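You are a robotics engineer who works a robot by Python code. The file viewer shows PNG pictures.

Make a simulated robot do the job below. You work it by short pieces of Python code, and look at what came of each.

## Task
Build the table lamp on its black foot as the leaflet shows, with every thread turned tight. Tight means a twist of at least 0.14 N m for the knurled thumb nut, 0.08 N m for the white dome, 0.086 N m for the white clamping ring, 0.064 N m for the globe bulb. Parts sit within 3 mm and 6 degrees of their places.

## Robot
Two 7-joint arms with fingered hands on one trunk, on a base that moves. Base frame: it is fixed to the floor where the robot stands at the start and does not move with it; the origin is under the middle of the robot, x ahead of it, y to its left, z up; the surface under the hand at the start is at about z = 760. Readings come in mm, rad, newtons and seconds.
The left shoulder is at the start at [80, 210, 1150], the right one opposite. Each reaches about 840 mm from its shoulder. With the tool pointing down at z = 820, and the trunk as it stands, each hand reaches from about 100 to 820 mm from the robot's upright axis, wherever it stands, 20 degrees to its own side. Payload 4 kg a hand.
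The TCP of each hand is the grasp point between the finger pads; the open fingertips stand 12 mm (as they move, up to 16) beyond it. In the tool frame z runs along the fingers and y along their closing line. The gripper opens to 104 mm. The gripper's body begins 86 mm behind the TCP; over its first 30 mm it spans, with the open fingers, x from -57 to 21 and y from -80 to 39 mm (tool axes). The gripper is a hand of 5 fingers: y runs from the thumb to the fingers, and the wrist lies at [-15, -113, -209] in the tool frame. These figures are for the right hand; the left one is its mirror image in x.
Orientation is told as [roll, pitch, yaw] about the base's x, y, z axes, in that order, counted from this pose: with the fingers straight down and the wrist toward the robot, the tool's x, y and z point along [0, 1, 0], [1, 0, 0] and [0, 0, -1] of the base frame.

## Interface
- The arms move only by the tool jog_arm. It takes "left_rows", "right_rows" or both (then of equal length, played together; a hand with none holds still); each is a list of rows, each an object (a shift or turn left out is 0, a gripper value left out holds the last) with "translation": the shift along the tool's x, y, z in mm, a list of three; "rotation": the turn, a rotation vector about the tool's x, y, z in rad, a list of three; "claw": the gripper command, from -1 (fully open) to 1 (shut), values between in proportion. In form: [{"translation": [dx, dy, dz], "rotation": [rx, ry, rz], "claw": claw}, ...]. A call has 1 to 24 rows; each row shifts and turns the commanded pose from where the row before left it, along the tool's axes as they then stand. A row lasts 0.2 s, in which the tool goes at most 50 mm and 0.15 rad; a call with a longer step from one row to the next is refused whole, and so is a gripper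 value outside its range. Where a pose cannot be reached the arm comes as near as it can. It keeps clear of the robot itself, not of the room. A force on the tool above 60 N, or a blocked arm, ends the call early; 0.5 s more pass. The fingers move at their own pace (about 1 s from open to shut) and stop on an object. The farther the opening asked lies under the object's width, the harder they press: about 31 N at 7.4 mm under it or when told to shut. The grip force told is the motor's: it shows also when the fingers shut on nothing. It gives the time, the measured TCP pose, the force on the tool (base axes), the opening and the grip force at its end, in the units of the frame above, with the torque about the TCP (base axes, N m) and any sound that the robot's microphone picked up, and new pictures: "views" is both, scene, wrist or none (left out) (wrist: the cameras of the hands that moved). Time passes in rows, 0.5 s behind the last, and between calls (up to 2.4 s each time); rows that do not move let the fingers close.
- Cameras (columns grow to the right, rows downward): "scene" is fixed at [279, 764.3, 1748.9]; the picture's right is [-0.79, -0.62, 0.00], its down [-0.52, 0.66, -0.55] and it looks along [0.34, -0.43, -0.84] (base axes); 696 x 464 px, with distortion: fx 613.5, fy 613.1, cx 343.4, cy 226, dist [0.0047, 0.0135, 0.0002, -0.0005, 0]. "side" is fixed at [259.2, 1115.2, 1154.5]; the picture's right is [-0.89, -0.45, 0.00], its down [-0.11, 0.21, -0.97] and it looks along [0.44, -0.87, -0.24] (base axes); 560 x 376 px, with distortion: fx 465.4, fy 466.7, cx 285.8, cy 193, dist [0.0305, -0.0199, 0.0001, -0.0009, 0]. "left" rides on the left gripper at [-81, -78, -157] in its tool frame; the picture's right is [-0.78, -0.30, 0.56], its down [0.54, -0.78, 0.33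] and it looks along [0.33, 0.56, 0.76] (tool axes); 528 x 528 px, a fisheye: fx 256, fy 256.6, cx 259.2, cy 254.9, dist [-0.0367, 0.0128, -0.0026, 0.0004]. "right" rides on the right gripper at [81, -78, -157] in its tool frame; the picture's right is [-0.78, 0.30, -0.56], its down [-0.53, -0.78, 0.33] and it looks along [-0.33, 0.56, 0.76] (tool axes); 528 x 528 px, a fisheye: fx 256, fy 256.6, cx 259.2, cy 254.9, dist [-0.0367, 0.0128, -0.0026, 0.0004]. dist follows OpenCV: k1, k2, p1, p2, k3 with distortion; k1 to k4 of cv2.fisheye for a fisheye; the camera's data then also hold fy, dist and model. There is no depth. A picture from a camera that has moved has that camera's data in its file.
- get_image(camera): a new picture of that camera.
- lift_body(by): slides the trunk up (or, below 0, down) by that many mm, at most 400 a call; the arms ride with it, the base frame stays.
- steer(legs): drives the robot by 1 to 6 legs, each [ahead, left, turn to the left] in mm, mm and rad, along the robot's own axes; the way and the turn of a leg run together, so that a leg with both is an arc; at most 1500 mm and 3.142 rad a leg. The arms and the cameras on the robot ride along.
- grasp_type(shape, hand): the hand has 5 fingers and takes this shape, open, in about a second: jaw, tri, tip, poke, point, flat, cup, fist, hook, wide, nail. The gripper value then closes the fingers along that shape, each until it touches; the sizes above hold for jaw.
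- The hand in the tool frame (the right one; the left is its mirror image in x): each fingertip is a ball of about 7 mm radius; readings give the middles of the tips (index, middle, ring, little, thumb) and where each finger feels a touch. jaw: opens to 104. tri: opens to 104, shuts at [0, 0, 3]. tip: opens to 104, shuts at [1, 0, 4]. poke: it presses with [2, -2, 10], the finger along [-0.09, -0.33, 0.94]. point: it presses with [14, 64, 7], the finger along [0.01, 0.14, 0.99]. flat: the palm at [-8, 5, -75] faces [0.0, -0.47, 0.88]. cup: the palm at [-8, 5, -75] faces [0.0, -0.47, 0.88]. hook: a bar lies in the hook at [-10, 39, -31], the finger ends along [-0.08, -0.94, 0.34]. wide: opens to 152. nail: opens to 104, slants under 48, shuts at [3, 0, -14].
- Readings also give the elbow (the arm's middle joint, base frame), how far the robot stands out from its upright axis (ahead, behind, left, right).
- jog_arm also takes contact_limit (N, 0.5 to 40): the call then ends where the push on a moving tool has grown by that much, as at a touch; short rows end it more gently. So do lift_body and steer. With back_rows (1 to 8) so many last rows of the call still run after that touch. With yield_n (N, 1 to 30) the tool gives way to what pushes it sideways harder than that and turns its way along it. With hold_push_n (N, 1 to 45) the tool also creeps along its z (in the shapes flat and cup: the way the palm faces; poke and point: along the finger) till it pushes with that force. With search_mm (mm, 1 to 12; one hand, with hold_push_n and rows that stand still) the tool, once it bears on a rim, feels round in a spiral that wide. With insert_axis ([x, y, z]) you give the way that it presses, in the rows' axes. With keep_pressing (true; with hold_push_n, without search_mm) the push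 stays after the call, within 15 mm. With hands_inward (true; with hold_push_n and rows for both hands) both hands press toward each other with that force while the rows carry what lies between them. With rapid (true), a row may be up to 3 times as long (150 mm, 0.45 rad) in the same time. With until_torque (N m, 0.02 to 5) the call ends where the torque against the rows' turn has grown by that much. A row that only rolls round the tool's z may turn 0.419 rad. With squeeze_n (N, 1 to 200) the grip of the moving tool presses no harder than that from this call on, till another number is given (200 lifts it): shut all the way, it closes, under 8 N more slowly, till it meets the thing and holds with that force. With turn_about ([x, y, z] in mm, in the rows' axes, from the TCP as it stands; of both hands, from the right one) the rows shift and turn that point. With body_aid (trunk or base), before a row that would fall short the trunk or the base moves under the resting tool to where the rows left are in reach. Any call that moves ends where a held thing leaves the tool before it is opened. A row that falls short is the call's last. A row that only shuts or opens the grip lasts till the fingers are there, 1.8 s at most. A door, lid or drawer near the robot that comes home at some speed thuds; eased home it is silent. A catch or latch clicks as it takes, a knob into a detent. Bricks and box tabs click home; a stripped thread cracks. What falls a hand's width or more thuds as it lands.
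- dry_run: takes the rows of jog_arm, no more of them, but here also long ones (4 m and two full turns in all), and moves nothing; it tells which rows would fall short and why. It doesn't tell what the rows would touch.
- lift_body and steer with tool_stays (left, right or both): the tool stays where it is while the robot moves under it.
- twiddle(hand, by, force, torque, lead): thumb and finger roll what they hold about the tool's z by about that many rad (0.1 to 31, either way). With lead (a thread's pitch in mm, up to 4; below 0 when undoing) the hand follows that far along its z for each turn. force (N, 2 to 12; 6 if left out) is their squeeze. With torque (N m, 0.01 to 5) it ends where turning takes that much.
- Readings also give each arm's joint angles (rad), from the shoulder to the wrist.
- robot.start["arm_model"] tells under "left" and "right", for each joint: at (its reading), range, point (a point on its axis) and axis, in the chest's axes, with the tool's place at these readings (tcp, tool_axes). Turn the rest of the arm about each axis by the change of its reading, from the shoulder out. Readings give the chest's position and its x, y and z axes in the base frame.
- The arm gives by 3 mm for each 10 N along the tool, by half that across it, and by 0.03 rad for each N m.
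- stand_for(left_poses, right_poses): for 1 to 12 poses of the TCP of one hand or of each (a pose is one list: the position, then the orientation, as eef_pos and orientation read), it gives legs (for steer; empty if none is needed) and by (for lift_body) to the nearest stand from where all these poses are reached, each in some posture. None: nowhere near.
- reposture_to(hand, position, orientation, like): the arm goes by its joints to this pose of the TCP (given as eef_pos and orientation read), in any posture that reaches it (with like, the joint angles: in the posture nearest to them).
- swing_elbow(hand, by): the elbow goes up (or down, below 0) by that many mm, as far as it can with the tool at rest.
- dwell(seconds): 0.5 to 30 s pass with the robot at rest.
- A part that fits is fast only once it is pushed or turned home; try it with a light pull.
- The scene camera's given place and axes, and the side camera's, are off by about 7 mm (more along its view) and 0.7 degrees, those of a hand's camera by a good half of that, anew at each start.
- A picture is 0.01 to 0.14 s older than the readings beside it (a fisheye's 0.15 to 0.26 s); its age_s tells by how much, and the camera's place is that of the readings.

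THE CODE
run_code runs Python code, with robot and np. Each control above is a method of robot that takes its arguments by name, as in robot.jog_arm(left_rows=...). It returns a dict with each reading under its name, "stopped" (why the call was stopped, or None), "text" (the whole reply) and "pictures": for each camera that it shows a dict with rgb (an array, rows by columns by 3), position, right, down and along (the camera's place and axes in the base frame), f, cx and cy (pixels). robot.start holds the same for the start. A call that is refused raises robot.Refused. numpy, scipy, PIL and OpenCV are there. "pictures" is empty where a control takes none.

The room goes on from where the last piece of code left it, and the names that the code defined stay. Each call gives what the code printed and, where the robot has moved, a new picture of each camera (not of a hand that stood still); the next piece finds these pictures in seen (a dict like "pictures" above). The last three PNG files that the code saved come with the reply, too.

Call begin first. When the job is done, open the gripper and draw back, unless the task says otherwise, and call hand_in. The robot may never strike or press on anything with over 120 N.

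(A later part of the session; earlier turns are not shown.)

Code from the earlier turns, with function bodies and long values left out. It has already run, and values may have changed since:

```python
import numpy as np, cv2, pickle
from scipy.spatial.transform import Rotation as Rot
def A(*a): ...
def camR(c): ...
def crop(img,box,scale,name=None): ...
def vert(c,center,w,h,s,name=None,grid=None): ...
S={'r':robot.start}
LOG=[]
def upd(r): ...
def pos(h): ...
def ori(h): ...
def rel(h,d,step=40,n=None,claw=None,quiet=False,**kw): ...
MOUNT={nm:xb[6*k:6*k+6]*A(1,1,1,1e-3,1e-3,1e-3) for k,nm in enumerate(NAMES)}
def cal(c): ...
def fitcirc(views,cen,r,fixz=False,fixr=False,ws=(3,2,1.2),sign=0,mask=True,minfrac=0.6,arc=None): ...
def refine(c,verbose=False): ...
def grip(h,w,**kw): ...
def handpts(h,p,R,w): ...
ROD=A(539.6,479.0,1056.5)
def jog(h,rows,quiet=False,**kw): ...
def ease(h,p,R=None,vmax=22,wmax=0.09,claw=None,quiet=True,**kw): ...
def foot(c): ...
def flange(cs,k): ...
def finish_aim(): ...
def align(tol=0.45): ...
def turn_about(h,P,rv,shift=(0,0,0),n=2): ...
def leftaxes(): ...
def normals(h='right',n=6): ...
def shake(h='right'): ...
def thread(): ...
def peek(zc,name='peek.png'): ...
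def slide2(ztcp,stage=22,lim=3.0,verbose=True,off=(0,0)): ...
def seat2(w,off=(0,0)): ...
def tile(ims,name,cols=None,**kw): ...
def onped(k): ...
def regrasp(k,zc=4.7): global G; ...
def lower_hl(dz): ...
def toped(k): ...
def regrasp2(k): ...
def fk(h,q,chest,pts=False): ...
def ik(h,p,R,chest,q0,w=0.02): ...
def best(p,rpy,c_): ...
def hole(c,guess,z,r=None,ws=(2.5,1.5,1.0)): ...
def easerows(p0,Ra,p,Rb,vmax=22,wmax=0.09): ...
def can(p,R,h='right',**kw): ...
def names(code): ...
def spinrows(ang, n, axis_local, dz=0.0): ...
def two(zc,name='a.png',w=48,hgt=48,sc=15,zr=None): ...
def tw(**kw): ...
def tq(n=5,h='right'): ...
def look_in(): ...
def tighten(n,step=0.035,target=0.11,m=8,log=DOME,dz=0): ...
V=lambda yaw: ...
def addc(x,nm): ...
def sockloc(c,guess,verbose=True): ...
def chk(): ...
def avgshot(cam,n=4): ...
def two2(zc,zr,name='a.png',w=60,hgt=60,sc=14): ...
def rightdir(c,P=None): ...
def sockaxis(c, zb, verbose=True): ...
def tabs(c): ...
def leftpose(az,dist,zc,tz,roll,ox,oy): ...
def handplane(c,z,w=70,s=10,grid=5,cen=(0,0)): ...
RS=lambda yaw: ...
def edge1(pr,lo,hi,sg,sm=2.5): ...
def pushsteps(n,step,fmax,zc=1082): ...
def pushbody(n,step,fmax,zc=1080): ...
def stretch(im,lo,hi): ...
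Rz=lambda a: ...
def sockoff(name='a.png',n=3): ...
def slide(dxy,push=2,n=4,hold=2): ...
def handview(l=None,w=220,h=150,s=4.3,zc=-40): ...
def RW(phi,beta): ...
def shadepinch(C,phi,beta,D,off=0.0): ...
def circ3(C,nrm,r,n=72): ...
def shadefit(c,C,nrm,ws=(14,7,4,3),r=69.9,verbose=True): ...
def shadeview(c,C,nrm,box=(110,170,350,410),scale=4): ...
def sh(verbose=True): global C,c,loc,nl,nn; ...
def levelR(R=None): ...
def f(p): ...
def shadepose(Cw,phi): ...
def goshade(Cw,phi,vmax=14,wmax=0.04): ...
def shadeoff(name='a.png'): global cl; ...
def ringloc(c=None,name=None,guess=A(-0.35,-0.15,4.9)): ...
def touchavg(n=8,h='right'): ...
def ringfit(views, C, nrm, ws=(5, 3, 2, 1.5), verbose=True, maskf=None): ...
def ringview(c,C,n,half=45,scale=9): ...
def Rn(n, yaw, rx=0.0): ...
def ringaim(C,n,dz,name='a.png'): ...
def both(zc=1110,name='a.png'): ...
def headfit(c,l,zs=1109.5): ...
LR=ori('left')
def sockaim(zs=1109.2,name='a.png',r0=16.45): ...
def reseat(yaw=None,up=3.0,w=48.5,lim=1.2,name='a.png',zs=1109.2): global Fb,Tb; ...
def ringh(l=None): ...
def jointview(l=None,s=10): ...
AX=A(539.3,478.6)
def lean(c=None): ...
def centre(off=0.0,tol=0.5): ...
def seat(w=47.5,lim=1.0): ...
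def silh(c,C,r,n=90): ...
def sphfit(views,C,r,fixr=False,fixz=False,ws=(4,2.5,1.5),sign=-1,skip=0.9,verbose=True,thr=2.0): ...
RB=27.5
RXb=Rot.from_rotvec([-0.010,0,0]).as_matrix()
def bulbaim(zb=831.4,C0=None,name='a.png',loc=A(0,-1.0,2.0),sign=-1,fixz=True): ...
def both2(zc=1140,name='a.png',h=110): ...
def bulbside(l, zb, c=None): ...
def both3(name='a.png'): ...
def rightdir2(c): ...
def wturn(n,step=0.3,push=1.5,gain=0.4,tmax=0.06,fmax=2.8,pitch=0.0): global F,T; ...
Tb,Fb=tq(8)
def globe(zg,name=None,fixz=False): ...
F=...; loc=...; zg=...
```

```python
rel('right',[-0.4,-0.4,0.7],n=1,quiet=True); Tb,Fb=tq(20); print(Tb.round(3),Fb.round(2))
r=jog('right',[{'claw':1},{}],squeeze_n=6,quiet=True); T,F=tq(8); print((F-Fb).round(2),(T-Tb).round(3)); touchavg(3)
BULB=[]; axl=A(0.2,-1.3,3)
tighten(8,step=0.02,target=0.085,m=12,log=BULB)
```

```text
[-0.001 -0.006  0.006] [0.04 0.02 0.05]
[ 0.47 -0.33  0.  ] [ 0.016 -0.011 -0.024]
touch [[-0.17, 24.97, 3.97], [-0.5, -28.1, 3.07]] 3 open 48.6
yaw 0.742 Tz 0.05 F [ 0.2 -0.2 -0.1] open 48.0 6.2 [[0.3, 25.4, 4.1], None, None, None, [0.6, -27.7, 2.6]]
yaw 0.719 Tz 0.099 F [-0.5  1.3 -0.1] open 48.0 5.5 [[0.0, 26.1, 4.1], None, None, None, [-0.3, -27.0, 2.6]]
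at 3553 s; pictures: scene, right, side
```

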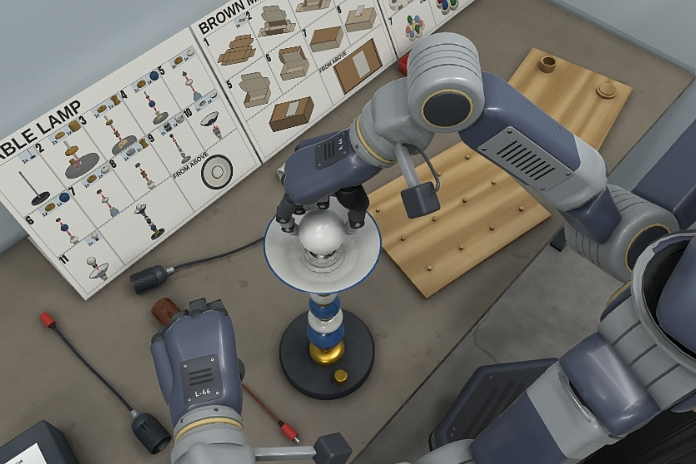

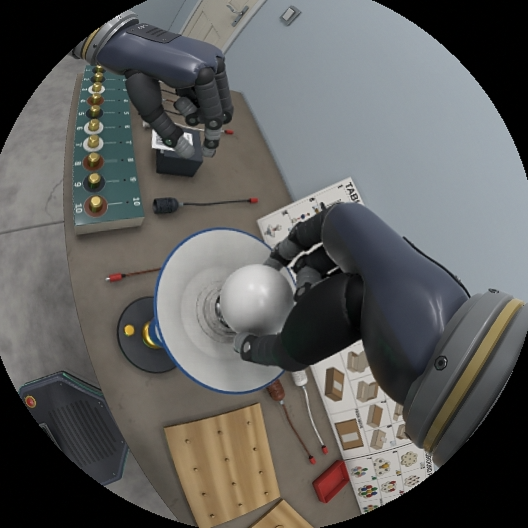

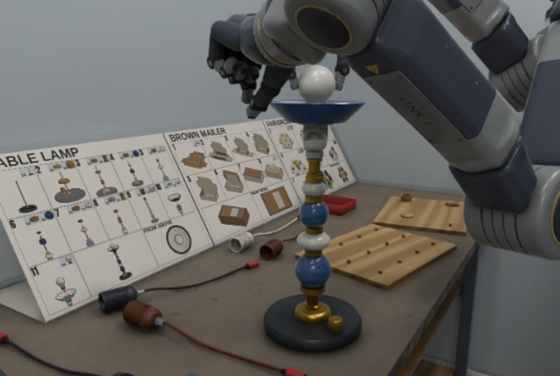

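```python
T,F=tq(20); print((T-Tb).round(3),(F-Fb).round(2)); T,F=tq(20); print((T-Tb).round(3),(F-Fb).round(2))
```

```text
[0.008 0.022 0.09 ] [-0.32  0.9  -0.05]
[0.001 0.012 0.078] [-0.41  0.93 -0.13]
at 3574 s; pictures: scene, side
```

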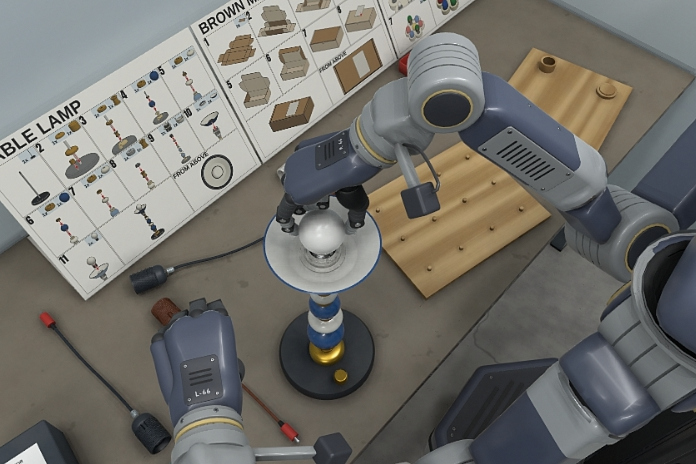

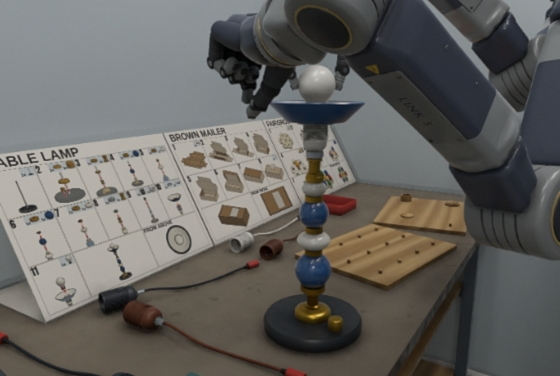

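```python
rel('right',[-0.1,0.3,0],n=1,quiet=True)
tighten(4,step=0.012,target=0.108,m=10,log=BULB)
T,F=tq(16); print((T-Tb).round(3),(F-Fb).round(2))
```

```text
yaw 0.71 Tz 0.09 F [ 0.5 -0.2 -0. ] open 48.1 5.9 [[0.4, 26.0, 4.1], None, None, None, [-0.5, -27.9, 3.1]]
yaw 0.694 Tz 0.103 F [ 0.6 -0.4 -0.1] open 48.1 5.6 [[0.1, 26.1, 4.5], None, None, None, [0.4, -27.7, 3.3]]
yaw 0.683 Tz 0.104 F [ 0.4 -0.8 -0.1] open 48.1 6.0 [[-0.5, 24.7, 3.8], None, None, None, [-0.2, -27.7, 3.3]]
yaw 0.673 Tz 0.094 F [ 0.5 -0.3 -0. ] open 48.1 6.1 [[0.4, 24.9, 4.4], None, None, None, [-0.1, -28.4, 3.3]]
[ 0.021 -0.008  0.093] [ 0.35 -0.1  -0.06]
at 3605 s; pictures: scene, side
```

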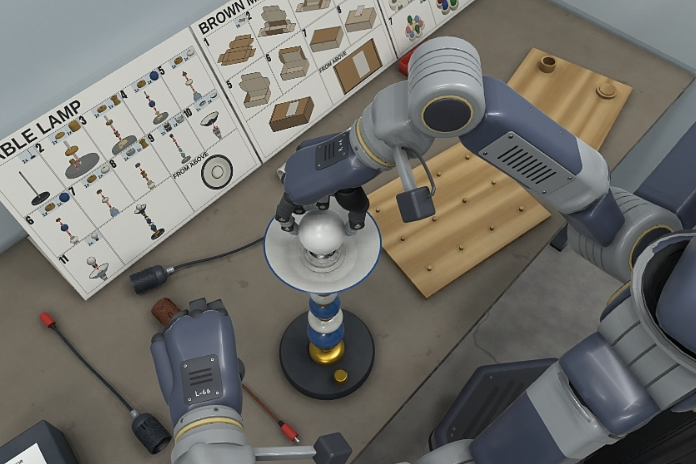

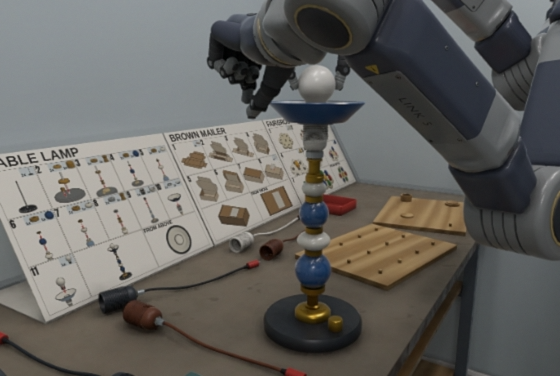

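```python
tighten(4,step=0.03,target=0.108,m=12,log=BULB)
T,F=tq(16); print((T-Tb).round(3),(F-Fb).round(2))
```

```text
yaw 0.639 Tz 0.109 F [ 0.7 -0.9 -0. ] open 48.1 5.7 [[-0.2, 25.3, 3.9], None, None, None, [-0.3, -28.1, 2.9]]
[ 0.009 -0.012  0.076] [ 0.71 -0.8  -0.07]
at 3620 s; pictures: scene, side
```

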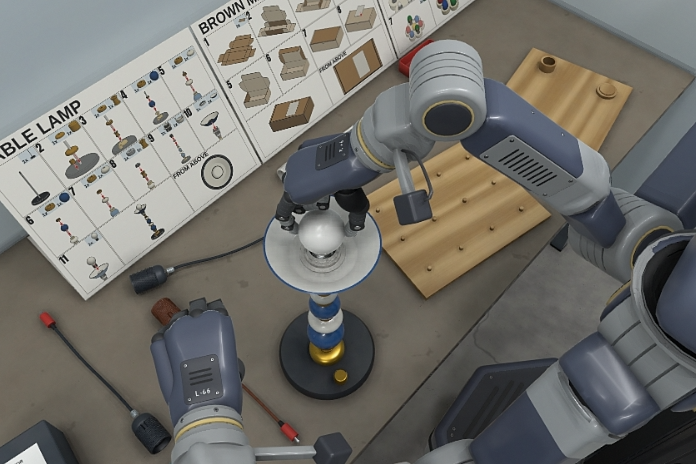

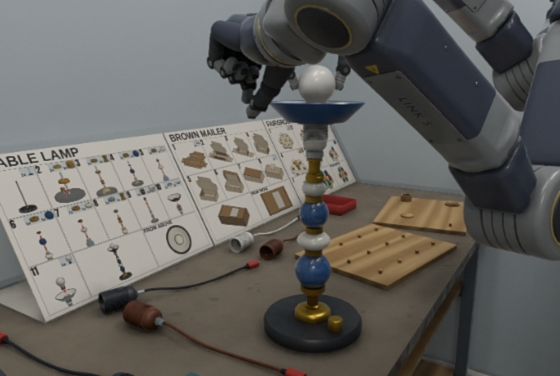

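```python
r=jog('right',[{'claw':1},{}],squeeze_n=10,quiet=True); T,F=tq(10); print((T-Tb).round(3),(F-Fb).round(2),S['r']['right_gripper_force'],S['r']['right_opening'])
for i in range(4):
    corr=np.clip(0.35*(F-Fb),-0.5,0.5); corr[2]=0; rows=spinrows(0.025,2,axl); rows[0]['translation']=(A(*rows[0]['translation'])+ori('right').T@corr).tolist()
    r=jog('right',rows,quiet=True); T1,F=tq(8); T2,F=tq(12); T3,F=tq(12)
    print('yaw',S['r']['right_orientation'][2],'Tz 0-4s %.3f 4-10s %.3f 10-16s %.3f'%tuple(t[2]-Tb[2] for t in (T1,T2,T3)),(F-Fb).round(1),r.get('heard'))
    if (T2[2]+T3[2])/2-Tb[2]>0.10 or T1[2]-Tb[2]>0.14: break
```

```text
[-0.003  0.02   0.068] [-0.22 -0.46 -0.02] 10.2 46.5
yaw 0.613 Tz 0-4s 0.109 4-10s 0.103 10-16s 0.078 [ 0.3 -0.4  0. ] None
yaw 0.585 Tz 0-4s 0.109 4-10s 0.105 10-16s -0.002 [ 0.3 -0.4 -0.1] None
yaw 0.564 Tz 0-4s 0.045 4-10s 0.084 10-16s 0.105 [ 0.5 -0.1 -0.1] None
yaw 0.541 Tz 0-4s 0.163 4-10s 0.225 10-16s 0.217 [-1.  -0.2 -0. ] None
at 3693 s; pictures: scene, right, side
```

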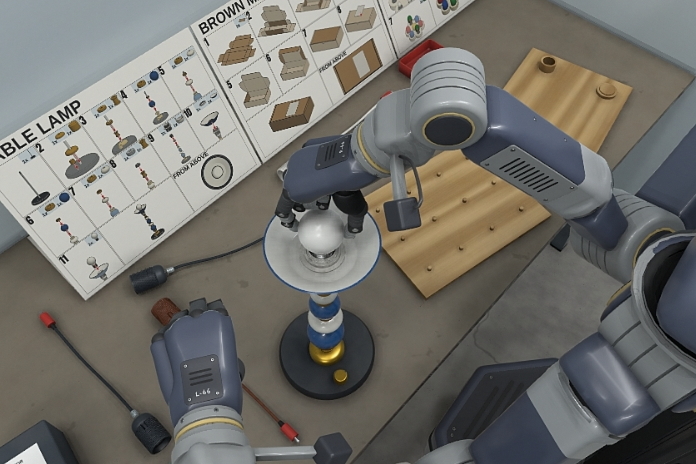

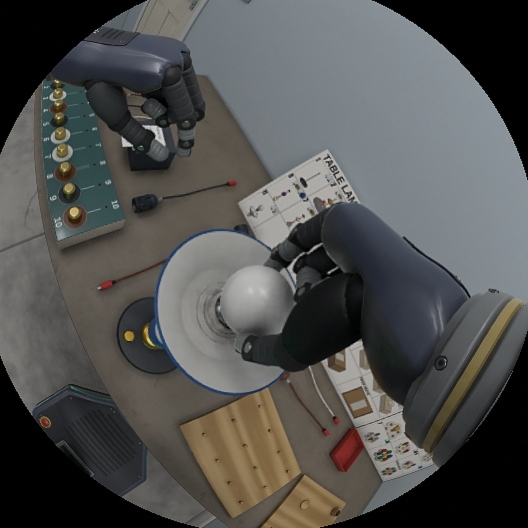

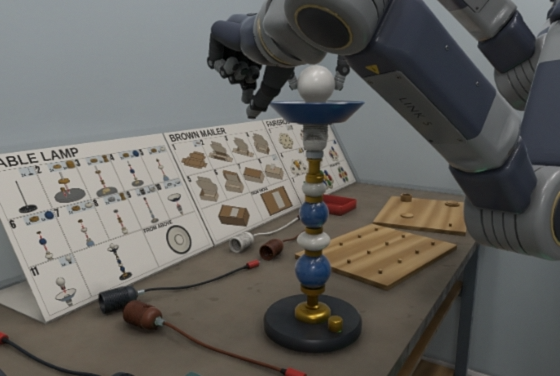

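```python
r=grip('right',70); T,F=tq(10); print((T-Tb).round(3),(F-Fb).round(2))
print(type(LOG),len(LOG)); print(LOG[-1] if not isinstance(LOG[-1],dict) else list(LOG[-1].keys())[:60])
```

```text
right t 3694.5 pos [541.1, 478.8, 1149.1] rpy [0.001, -0.015, 0.538] F [-0.1, -0.6, 0.1] T [-0.02, 0.03, 0.01] open 72.5 grip 0.1 stop None
    {'left_mean force': [-0.06, 0.05, 0.08], 'right_mean force': [-0.57, 0.08, -0.19], "right joints allow a turn about the tool's z of": [1.222, -1.745]}
[-0.003  0.006 -0.01 ] [ 0.01  0.04 -0.13]
<class 'list'> 1543
['position', 'right', 'down', 'along', 'f', 'cx', 'cy', 'fy', 'dist', 'model', 'age_s', 'rgb', 'rp', 'tR', 'tp', 'tips', 'name', 'id']
at 3700 s; pictures: scene, right, side
```

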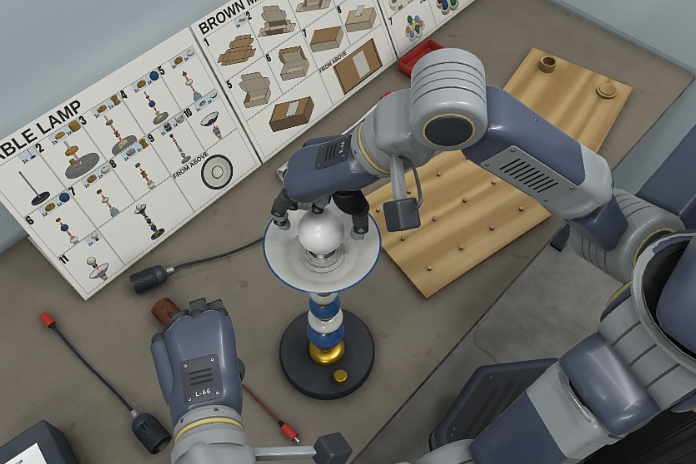

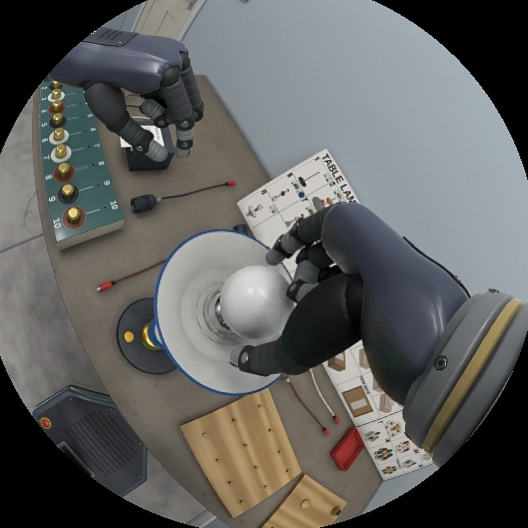

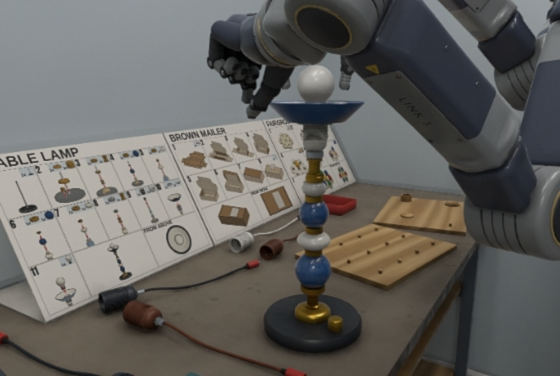

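```python
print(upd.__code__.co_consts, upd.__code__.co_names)
zg,loc=globe(1145.2)
ease('right',pos('right')+A(0,0,45),ori('right'),vmax=10); grip('right',95,quiet=True)
c=avgshot('right',4); print('foot',foot(c))
ease('left',[558.5,630,990],LR); l=avgshot('left',6)
old=[k for k in LOG if k['name']=='left' and abs(k['rp'][2]-990)<6]; print(len(old),[k['id'] for k in old][::6])
def kn(v):
    v=v if 'position' in v else cal(v)
    x,n,e=fitcirc([v],[489.8,504.6,800],9.6,fixz=True,mask=False,ws=(4,2.5,1.5,1),minfrac=0.3); f_,_=foot(v); d=x[:2]-f_[:2]
    return x.round(1),f_.round(1),round(np.degrees(np.arctan2(d[1],d[0])),1)
print('now',kn(l)); lo=refine(cal(old[0])); print('first',kn(lo)); lo2=refine(cal(old[-8])); print('before bulb',old[-8]['id'],kn(lo2))
tile([vert(v,A(ROD[0],ROD[1],1062),64,70,9) for v in (lo,lo2,l)],'a.png')
```

```text
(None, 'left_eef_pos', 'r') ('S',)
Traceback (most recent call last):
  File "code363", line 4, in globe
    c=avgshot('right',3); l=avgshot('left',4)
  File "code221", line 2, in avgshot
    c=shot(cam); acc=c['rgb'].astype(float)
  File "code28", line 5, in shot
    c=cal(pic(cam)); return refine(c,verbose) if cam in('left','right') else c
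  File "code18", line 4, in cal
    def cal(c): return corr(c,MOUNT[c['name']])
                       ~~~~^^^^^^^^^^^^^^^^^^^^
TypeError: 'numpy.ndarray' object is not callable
at 3700 s; pictures: scene, side
```

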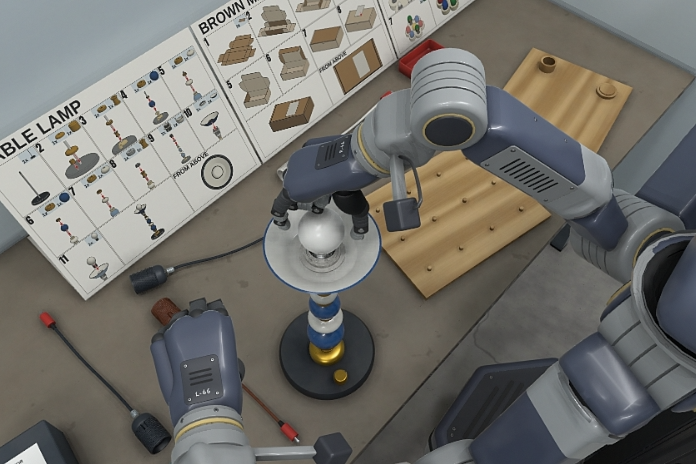

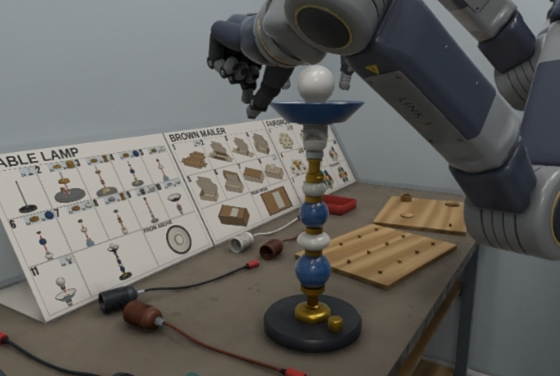

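```python
import linecache,gc,types
print([f for f in gc.get_objects() if isinstance(f,types.FunctionType) and f.__name__=='corr'])
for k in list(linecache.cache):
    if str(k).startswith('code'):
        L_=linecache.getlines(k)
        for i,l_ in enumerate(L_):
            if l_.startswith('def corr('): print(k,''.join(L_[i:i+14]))
print(MOUNT)
```

```text
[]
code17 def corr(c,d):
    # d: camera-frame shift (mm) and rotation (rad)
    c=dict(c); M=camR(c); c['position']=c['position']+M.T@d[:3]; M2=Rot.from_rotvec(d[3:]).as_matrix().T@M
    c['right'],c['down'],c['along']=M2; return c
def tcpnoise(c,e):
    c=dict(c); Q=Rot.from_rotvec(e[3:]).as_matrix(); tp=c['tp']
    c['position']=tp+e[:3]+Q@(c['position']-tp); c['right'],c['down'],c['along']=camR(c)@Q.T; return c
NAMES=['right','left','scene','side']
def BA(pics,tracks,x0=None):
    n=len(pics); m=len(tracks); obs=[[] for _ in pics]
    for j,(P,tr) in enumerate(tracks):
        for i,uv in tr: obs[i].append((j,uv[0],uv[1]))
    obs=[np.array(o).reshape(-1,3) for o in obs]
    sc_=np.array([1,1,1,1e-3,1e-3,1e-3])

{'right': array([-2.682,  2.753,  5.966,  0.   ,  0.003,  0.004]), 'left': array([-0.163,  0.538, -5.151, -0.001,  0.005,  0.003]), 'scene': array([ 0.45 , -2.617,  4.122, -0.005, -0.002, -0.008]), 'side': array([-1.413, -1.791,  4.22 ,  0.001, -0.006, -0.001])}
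at 3700 s; pictures: none, as the robot has not moved
```

```python
def corr(c,d):
    c=dict(c); M=camR(c); c['position']=c['position']+M.T@d[:3]; M2=Rot.from_rotvec(d[3:]).as_matrix().T@M
    c['right'],c['down'],c['along']=M2; return c
_upd0=upd; SOUNDS=[]
def upd(r):
    if isinstance(r,dict) and (r.get('heard') or 'heard' in r.get('text','')): SOUNDS.append((r.get('time'),r.get('heard'))); print('HEARD',SOUNDS[-1])
    return _upd0(r)
zg,loc=globe(1145.2)
ease('right',pos('right')+A(0,0,45),ori('right'),vmax=10); grip('right',95,quiet=True)
c=avgshot('right',4); print('foot',foot(c))
old=[k for k in LOG if k['name']=='left' and abs(k['rp'][2]-990)<6]; print(len(old),[k['id'] for k in old][::6])
ease('left',[558.5,630,990],LR); l=avgshot('left',6)
def kn(v):
    x,n,e=fitcirc([v],[489.8,504.6,800],9.6,fixz=True,mask=False,ws=(4,2.5,1.5,1),minfrac=0.3); f_,_=foot(v); d=x[:2]-f_[:2]
    return x.round(1),f_.round(1),round(np.degrees(np.arctan2(d[1],d[0])),1)
def avgold(ks):
    v=refine(cal(ks[0])); v['rgb']=np.mean([k['rgb'] for k in ks],0).round().astype(np.uint8); return v
old=[k for k in old if k['id']>1000]
lo=avgold(old[:5]); lo2=avgold(old[-4:]); print('now',kn(l)); print('first',old[0]['id'],kn(lo)); print('before bulb',old[-4]['id'],kn(lo2))
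tile([vert(v,A(ROD[0],ROD[1],1062),64,70,9) for v in (lo,lo2,l)],'a.png')
```

```text
globe z(left) 1145.39 side 0.39 | right cam xy [540.1 478.4] local [ 2.  -0.9  2.8] | tilt [ 0.6 -1.4] shade [ 540.5  476.7 1120. ] tp [ 541.8  477.1 1149. ]
foot (array([539.506, 479.272, 778.5  ,  79.33 ]), np.float64(0.31337251888243145))
Traceback (most recent call last):
  File "code375", line 11, in <module>
    old=[k for k in LOG if k['name']=='left' and abs(k['rp'][2]-990)<6]; print(len(old),[k['id'] for k in old][::6])
                                                     ~^^^^^^
KeyError: 'rp'
at 3704 s; pictures: scene, right, side
```

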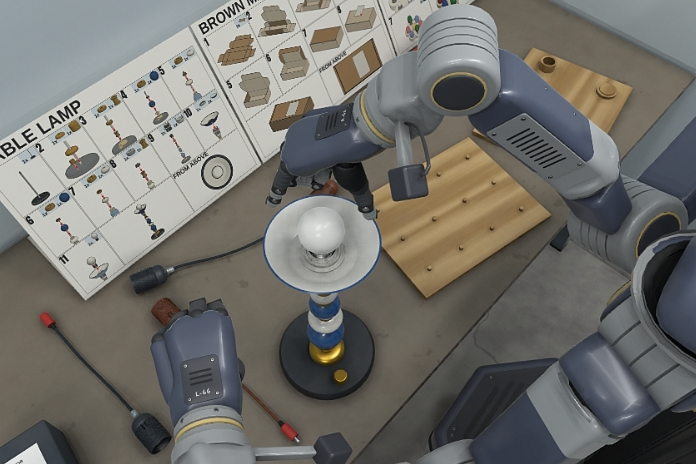

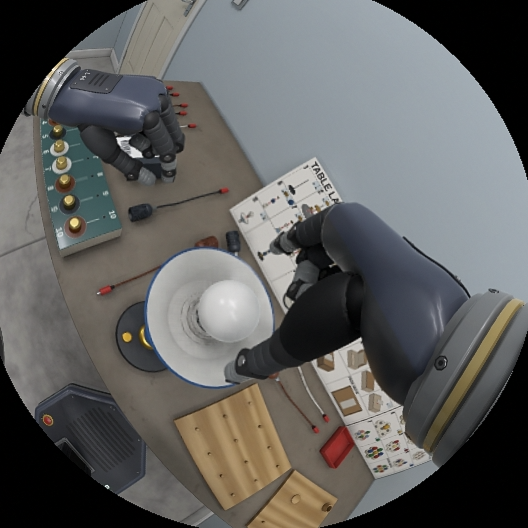

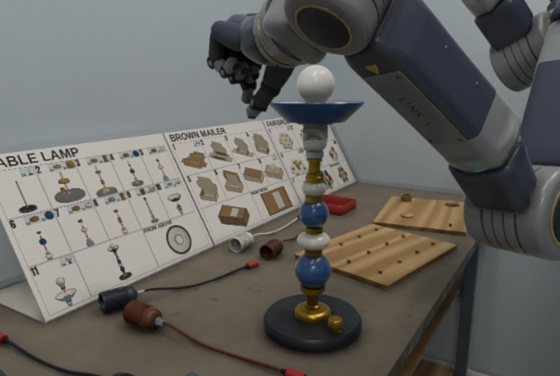

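```python
old=[k for k in LOG if k['name']=='left' and 'rp' in k and abs(k['rp'][2]-990)<6 and k['id']>1000]; print(len(old),[k['id'] for k in old][::6])
ease('left',[558.5,630,990],LR); l=avgshot('left',6)
def kn(v):
    x,n,e=fitcirc([v],[489.8,504.6,800],9.6,fixz=True,mask=False,ws=(4,2.5,1.5,1),minfrac=0.3); f_,_=foot(v); d=x[:2]-f_[:2]
    return x.round(1),f_.round(1),round(np.degrees(np.arctan2(d[1],d[0])),1)
def avgold(ks):
    v=refine(cal(ks[0])); v['rgb']=np.mean([k['rgb'] for k in ks],0).round().astype(np.uint8); return v
lo=avgold(old[:5]); lo2=avgold(old[-4:]); print('now',kn(l)); print('first',old[0]['id'],kn(lo)); print('before bulb',old[-4]['id'],kn(lo2))
tile([vert(v,A(ROD[0],ROD[1],1062),64,70,9) for v in (lo,lo2,l)],'a.png')
```

```text
64 [1205, 1272, 1287, 1293, 1299, 1305, 1311, 1317, 1337, 1349, 1370]
now (array([489.2, 505.5, 800. ,  10. ]), array([538.2, 480.4, 778.5,  79.6]), np.float64(152.8))
first 1205 (array([489.3, 505. , 800. ,  10. ]), array([538.1, 480.1, 778.5,  79.3]), np.float64(153.0))
before bulb 1370 (array([489. , 505. , 800. ,   9.8]), array([538.8, 479.7, 778.5,  79.2]), np.float64(153.1))
at 3707 s; pictures: scene, left, side, a.png
```

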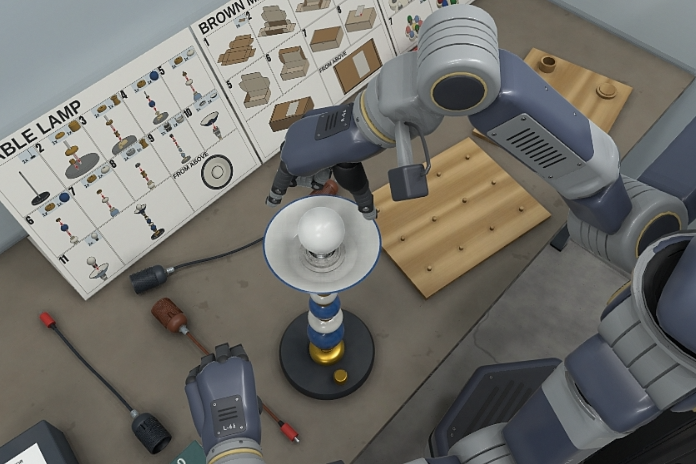

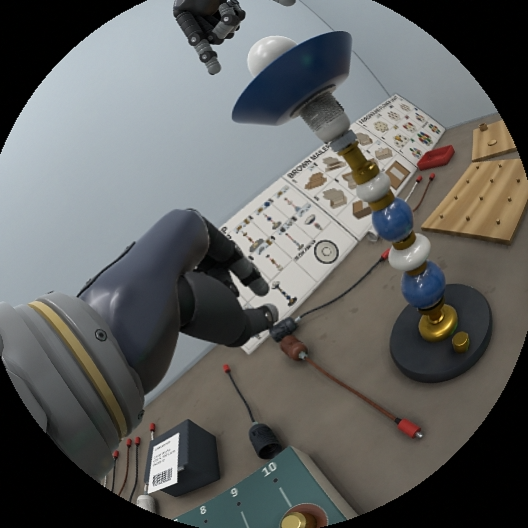

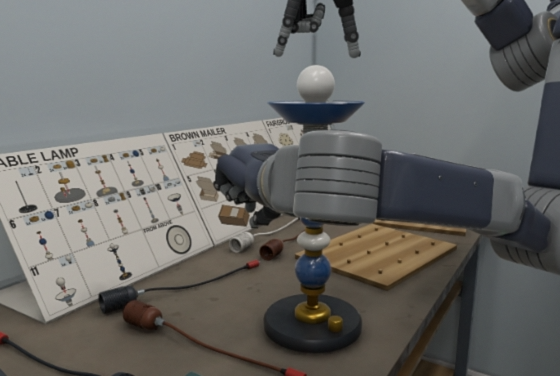

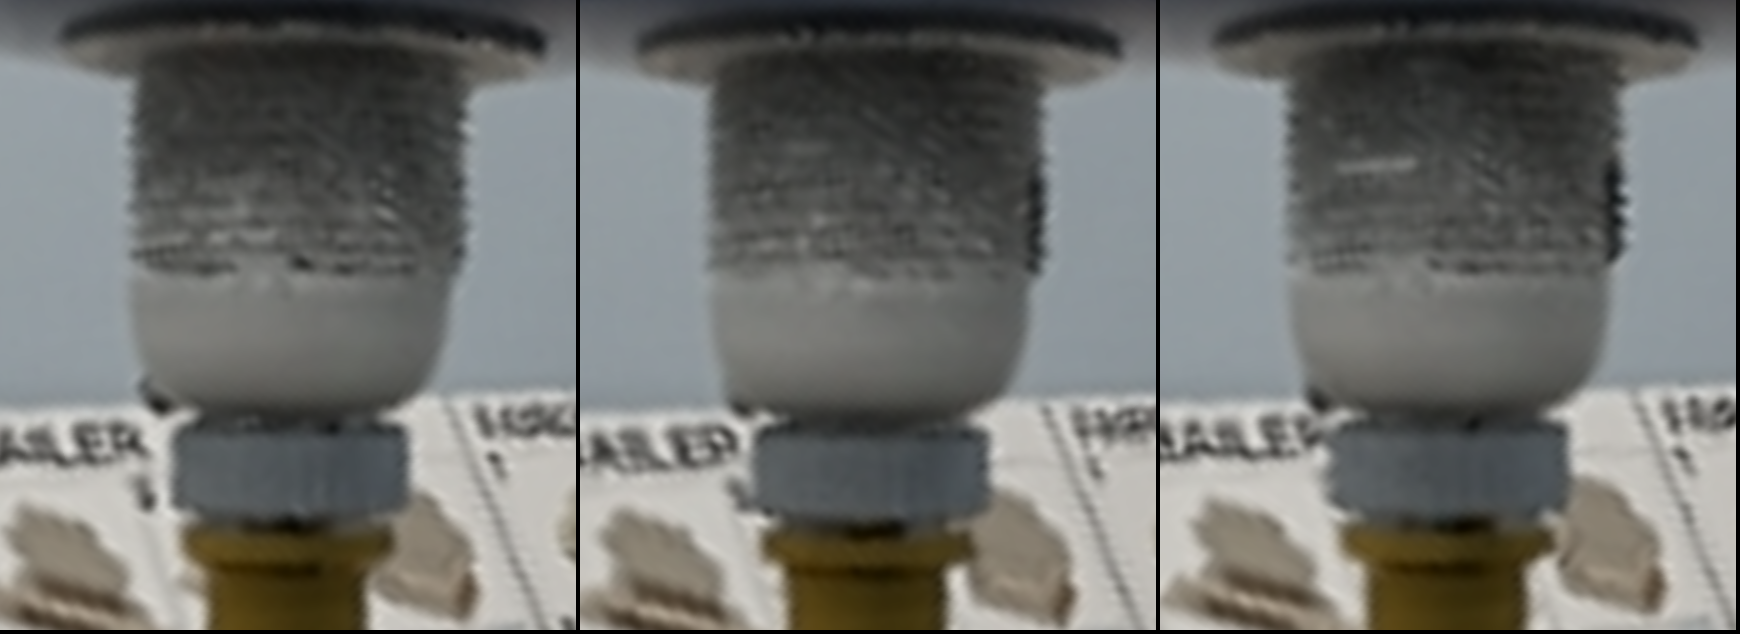

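```python
grip('right',72,quiet=True,squeeze_n=8); ease('right',[541.0,478.3,1175],V(0.7)@RXb,vmax=10)
r=rel('right',[0,0,-25.5],step=2,contact_limit=2,quiet=True); Tb,Fb=tq(12)
c=avgshot('right',3); xr=sphfit([c],A(540,477,1146.1),RB,fixr=True,fixz=True,sign=0,skip=0,thr=0.6,ws=(3,2,1.5)); loc=c['tR'].T@(xr[:3]-c['tp']); print(loc.round(1))
dl=A(np.clip(loc[0]-0.3,-1.5,1.5),np.clip(loc[1]+1.0,-1.5,1.5),0)
if np.linalg.norm(dl)>0.7: rel('right',ori('right')@dl*0.8,n=1,quiet=True)
r=jog('right',[{'claw':1},{}],squeeze_n=5,quiet=True); T,F=tq(6); print((F-Fb).round(2),(T-Tb).round(3),S['r'].get('right_touch'))
B2=[]; tighten(3,step=0.018,target=0.078,m=8,log=B2)
for i in range(3):
    rel('right',[0,0,0.5],n=1,quiet=True); T,F=tq(2); print('pull',(F-Fb).round(2))
    if (F-Fb)[2]<-1.0: break
grip('right',72,quiet=True); rel('right',[0,0,48],step=5,quiet=True); grip('right',95,quiet=True); c=avgshot('right',4); shadefit(c,A(AX[0],AX[1],1120.3),A(0,0,1.),r=69.6); print(SOUNDS)
```

```text
globe [ 540.77  477.61 1146.1    27.5 ] n 64 e 0.2
[-0.8 -2.5  2.4]
[ 0.24 -0.1  -0.08] [ 0.009  0.008 -0.052] [[0.8, 25.1, 4.2], None, None, None, [-0.7, -28.7, 3.1]]
yaw 0.684 Tz 0.054 F [ 0.1  0.1 -0.1] open 49.0 5.2 [[0.2, 24.7, 3.8], None, None, None, [0.3, -27.6, 3.0]]
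yaw 0.662 Tz 0.097 F [ 0.4  0.  -0.3] open 48.6 5.3 [[0.5, 25.4, 4.0], None, None, None, [-1.2, -28.4, 3.1]]
pull [ 0.28 -0.58 -0.15]
pull [-0.   -0.98 -1.34]
shade [ 538.9  476.5 1119.9] tilt deg [ 0.4 -1.7] n 90 e 0.09 local [ 0.3 -2.2 78. ] [-0.03   0.001 -1.   ]
[]
at 3743 s; pictures: scene, right, side
```

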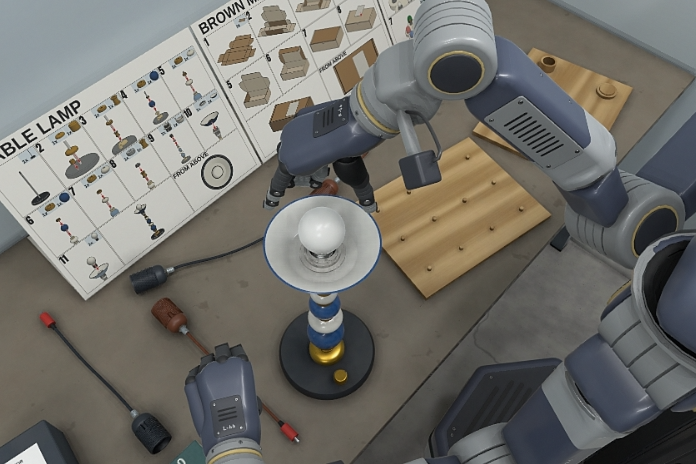

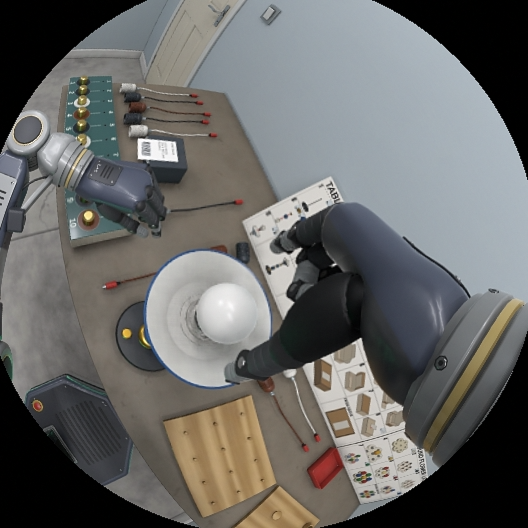

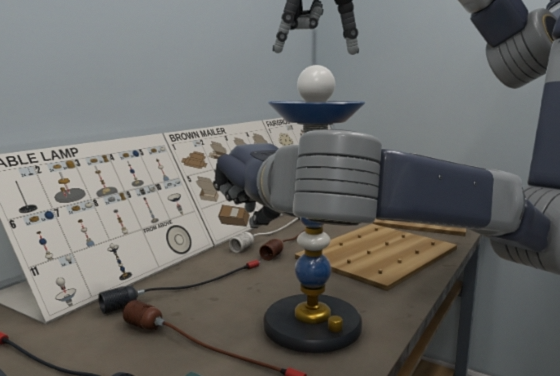

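```python
SHC=A(539.2,476.5,1120.2); az=np.radians(104); un=A(np.cos(az),np.sin(az),0)
rel('right',[0,0,12],step=6,quiet=True); r=jog('right',[{'claw':1},{},{}],squeeze_n=10,quiet=True); print(S['r']['right_opening'])
tg=SHC+un*(70.2-7.0); Rp=V(az)@RXb
print(can([tg[0],tg[1],1205],Rp))
r=ease('right',[tg[0],tg[1],1205],Rp,vmax=14,wmax=0.08); print(r['right_elbow'],r['right_joint angles'],can([tg[0],tg[1],1128],Rp))
def globegap(p,R):
    P,Rr=handpts('right',p,R,2); return round((np.linalg.norm(P-A(540,477,1146),axis=1)-27.5-Rr).min(),1)
print([globegap(A(tg[0],tg[1],z),Rp) for z in (1205,1170,1150,1134,1130)])
```

```text
0.2
every row is in reach
[353.6, 256.1, 1290.4] [-0.939, 1.702, 0.679, 0.318, -0.157, -1.585, -0.967] every row is in reach
[np.float64(42.9), np.float64(23.2), np.float64(14.9), np.float64(9.0), np.float64(7.6)]
at 3752 s; pictures: scene, right, side
```

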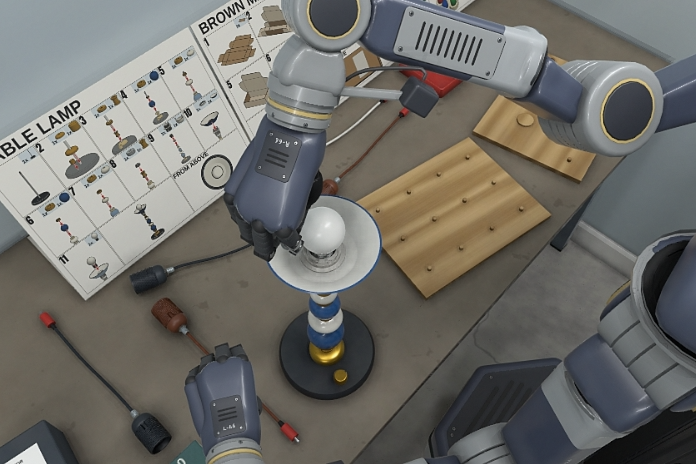

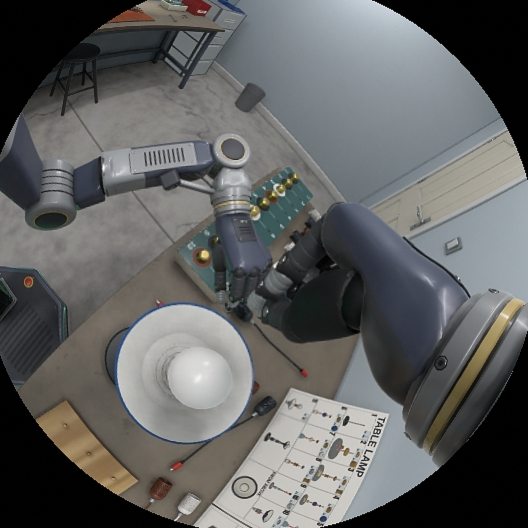

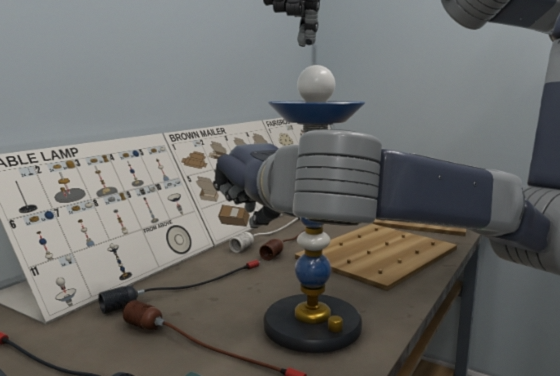

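```python
r=rel('right',[0,0,-62],step=4,contact_limit=2,quiet=True); print(r['right_joint angles'])
def rimcheck(name='a.png'):
    c=avgshot('right',3); C,nrm,_,_=shadefit(c,SHC,A(0,0,1.),r=69.6); P_=c['tips'][[0,4]]@c['tR'].T+c['tp']-C
    print('tips r',np.linalg.norm(P_[:,:2],axis=1).round(1),'az',np.degrees(np.arctan2(P_[:,1],P_[:,0])).round(0),'z',P_[:,2].round(1),'local',c['tips'][[0,4]].tolist())
    return c,C,nrm
c,C,nrm=rimcheck(); l=avgshot('left',4)
tile([crop(c,(90,250,330,480),3),vert(l,A(AX[0],AX[1],1120),180,150,5,grid=10)],'a.png')
```

```text
[-1.0, 1.539, 0.73, 0.489, -0.183, -1.58, -1.042]
shade [ 540.4  478.2 1120.7] tilt deg [ 0.7 -1.2] n 106 e 0.08 local [ -1.  -63.2  21.2] [-0.008 -0.003 -1.   ]
tips r [62.2 59.6] az [108.  98.] z [20.  21.6] local [[3.4, -0.7, 2.4], [-7.5, -3.5, 0.8]]
at 3760 s; pictures: scene, right, side, a.png
```

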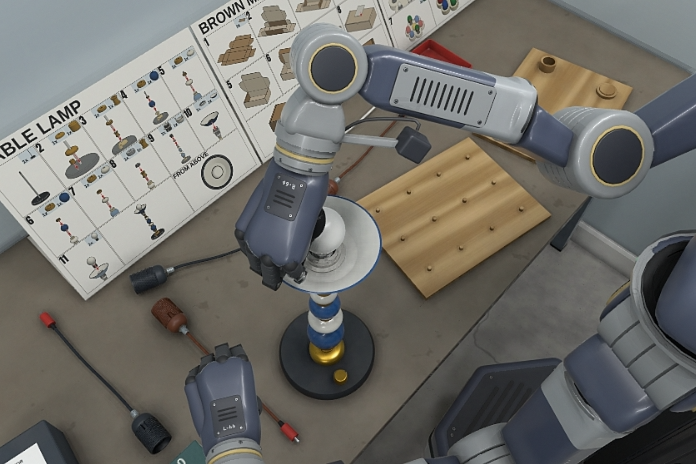

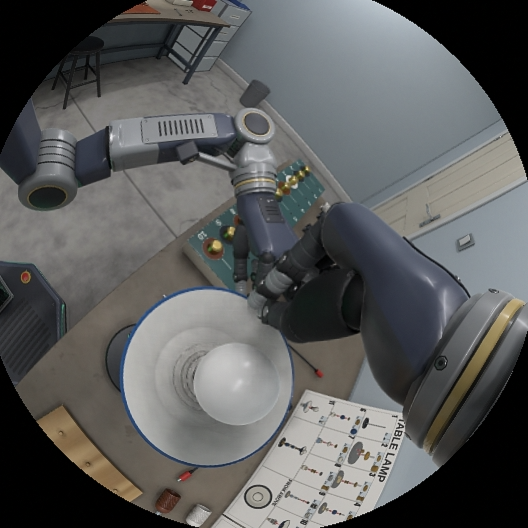

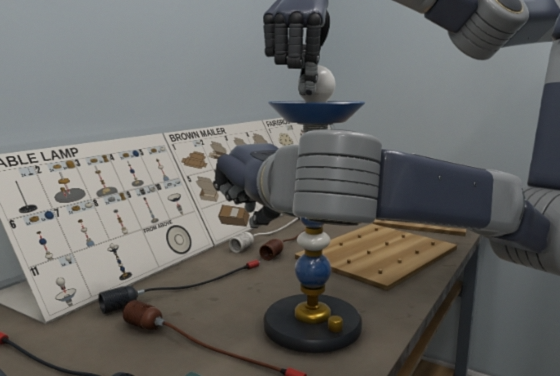

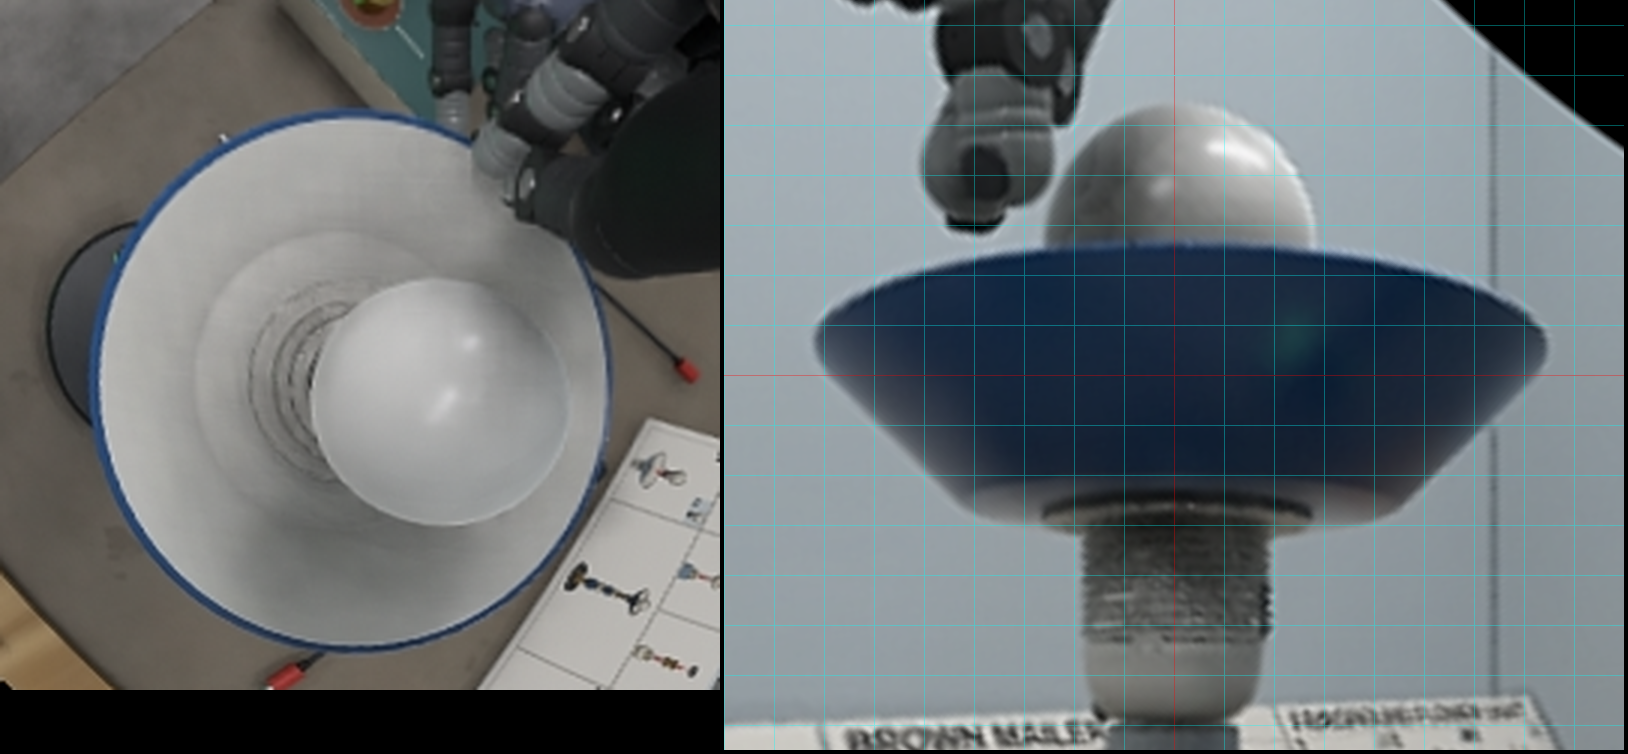

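```python
grip('right',22,quiet=True); grip('right',7,quiet=True,squeeze_n=7)
az=np.radians(110); un=A(np.cos(az),np.sin(az),0); SHC=A(540.0,477.6,1120.5); tg=SHC+un*81.5; Rp=V(np.radians(100))@RXb
print(can([tg[0],tg[1],1140],Rp),'|',can([tg[0],tg[1],1128],Rp))
r=ease('right',[tg[0],tg[1],1141],Rp,vmax=8); print(r['right_joint angles']); c,C,nrm=rimcheck()
```

```text
every row is in reach | every row is in reach
[-1.047, 1.518, 0.716, 0.524, -0.202, -1.539, -0.962]
shade [ 540.1  477.4 1120.2] tilt deg [ 0.4 -1.2] n 105 e 0.04 local [-13.  -78.8  18.2] [-0.005  0.    -1.   ]
tips r [90.  68.6] az [110. 111.] z [16.5 15.6] local [[2.0, 10.3, 3.6], [0.3, -11.1, 4.0]]
at 3766 s; pictures: scene, right, side
```

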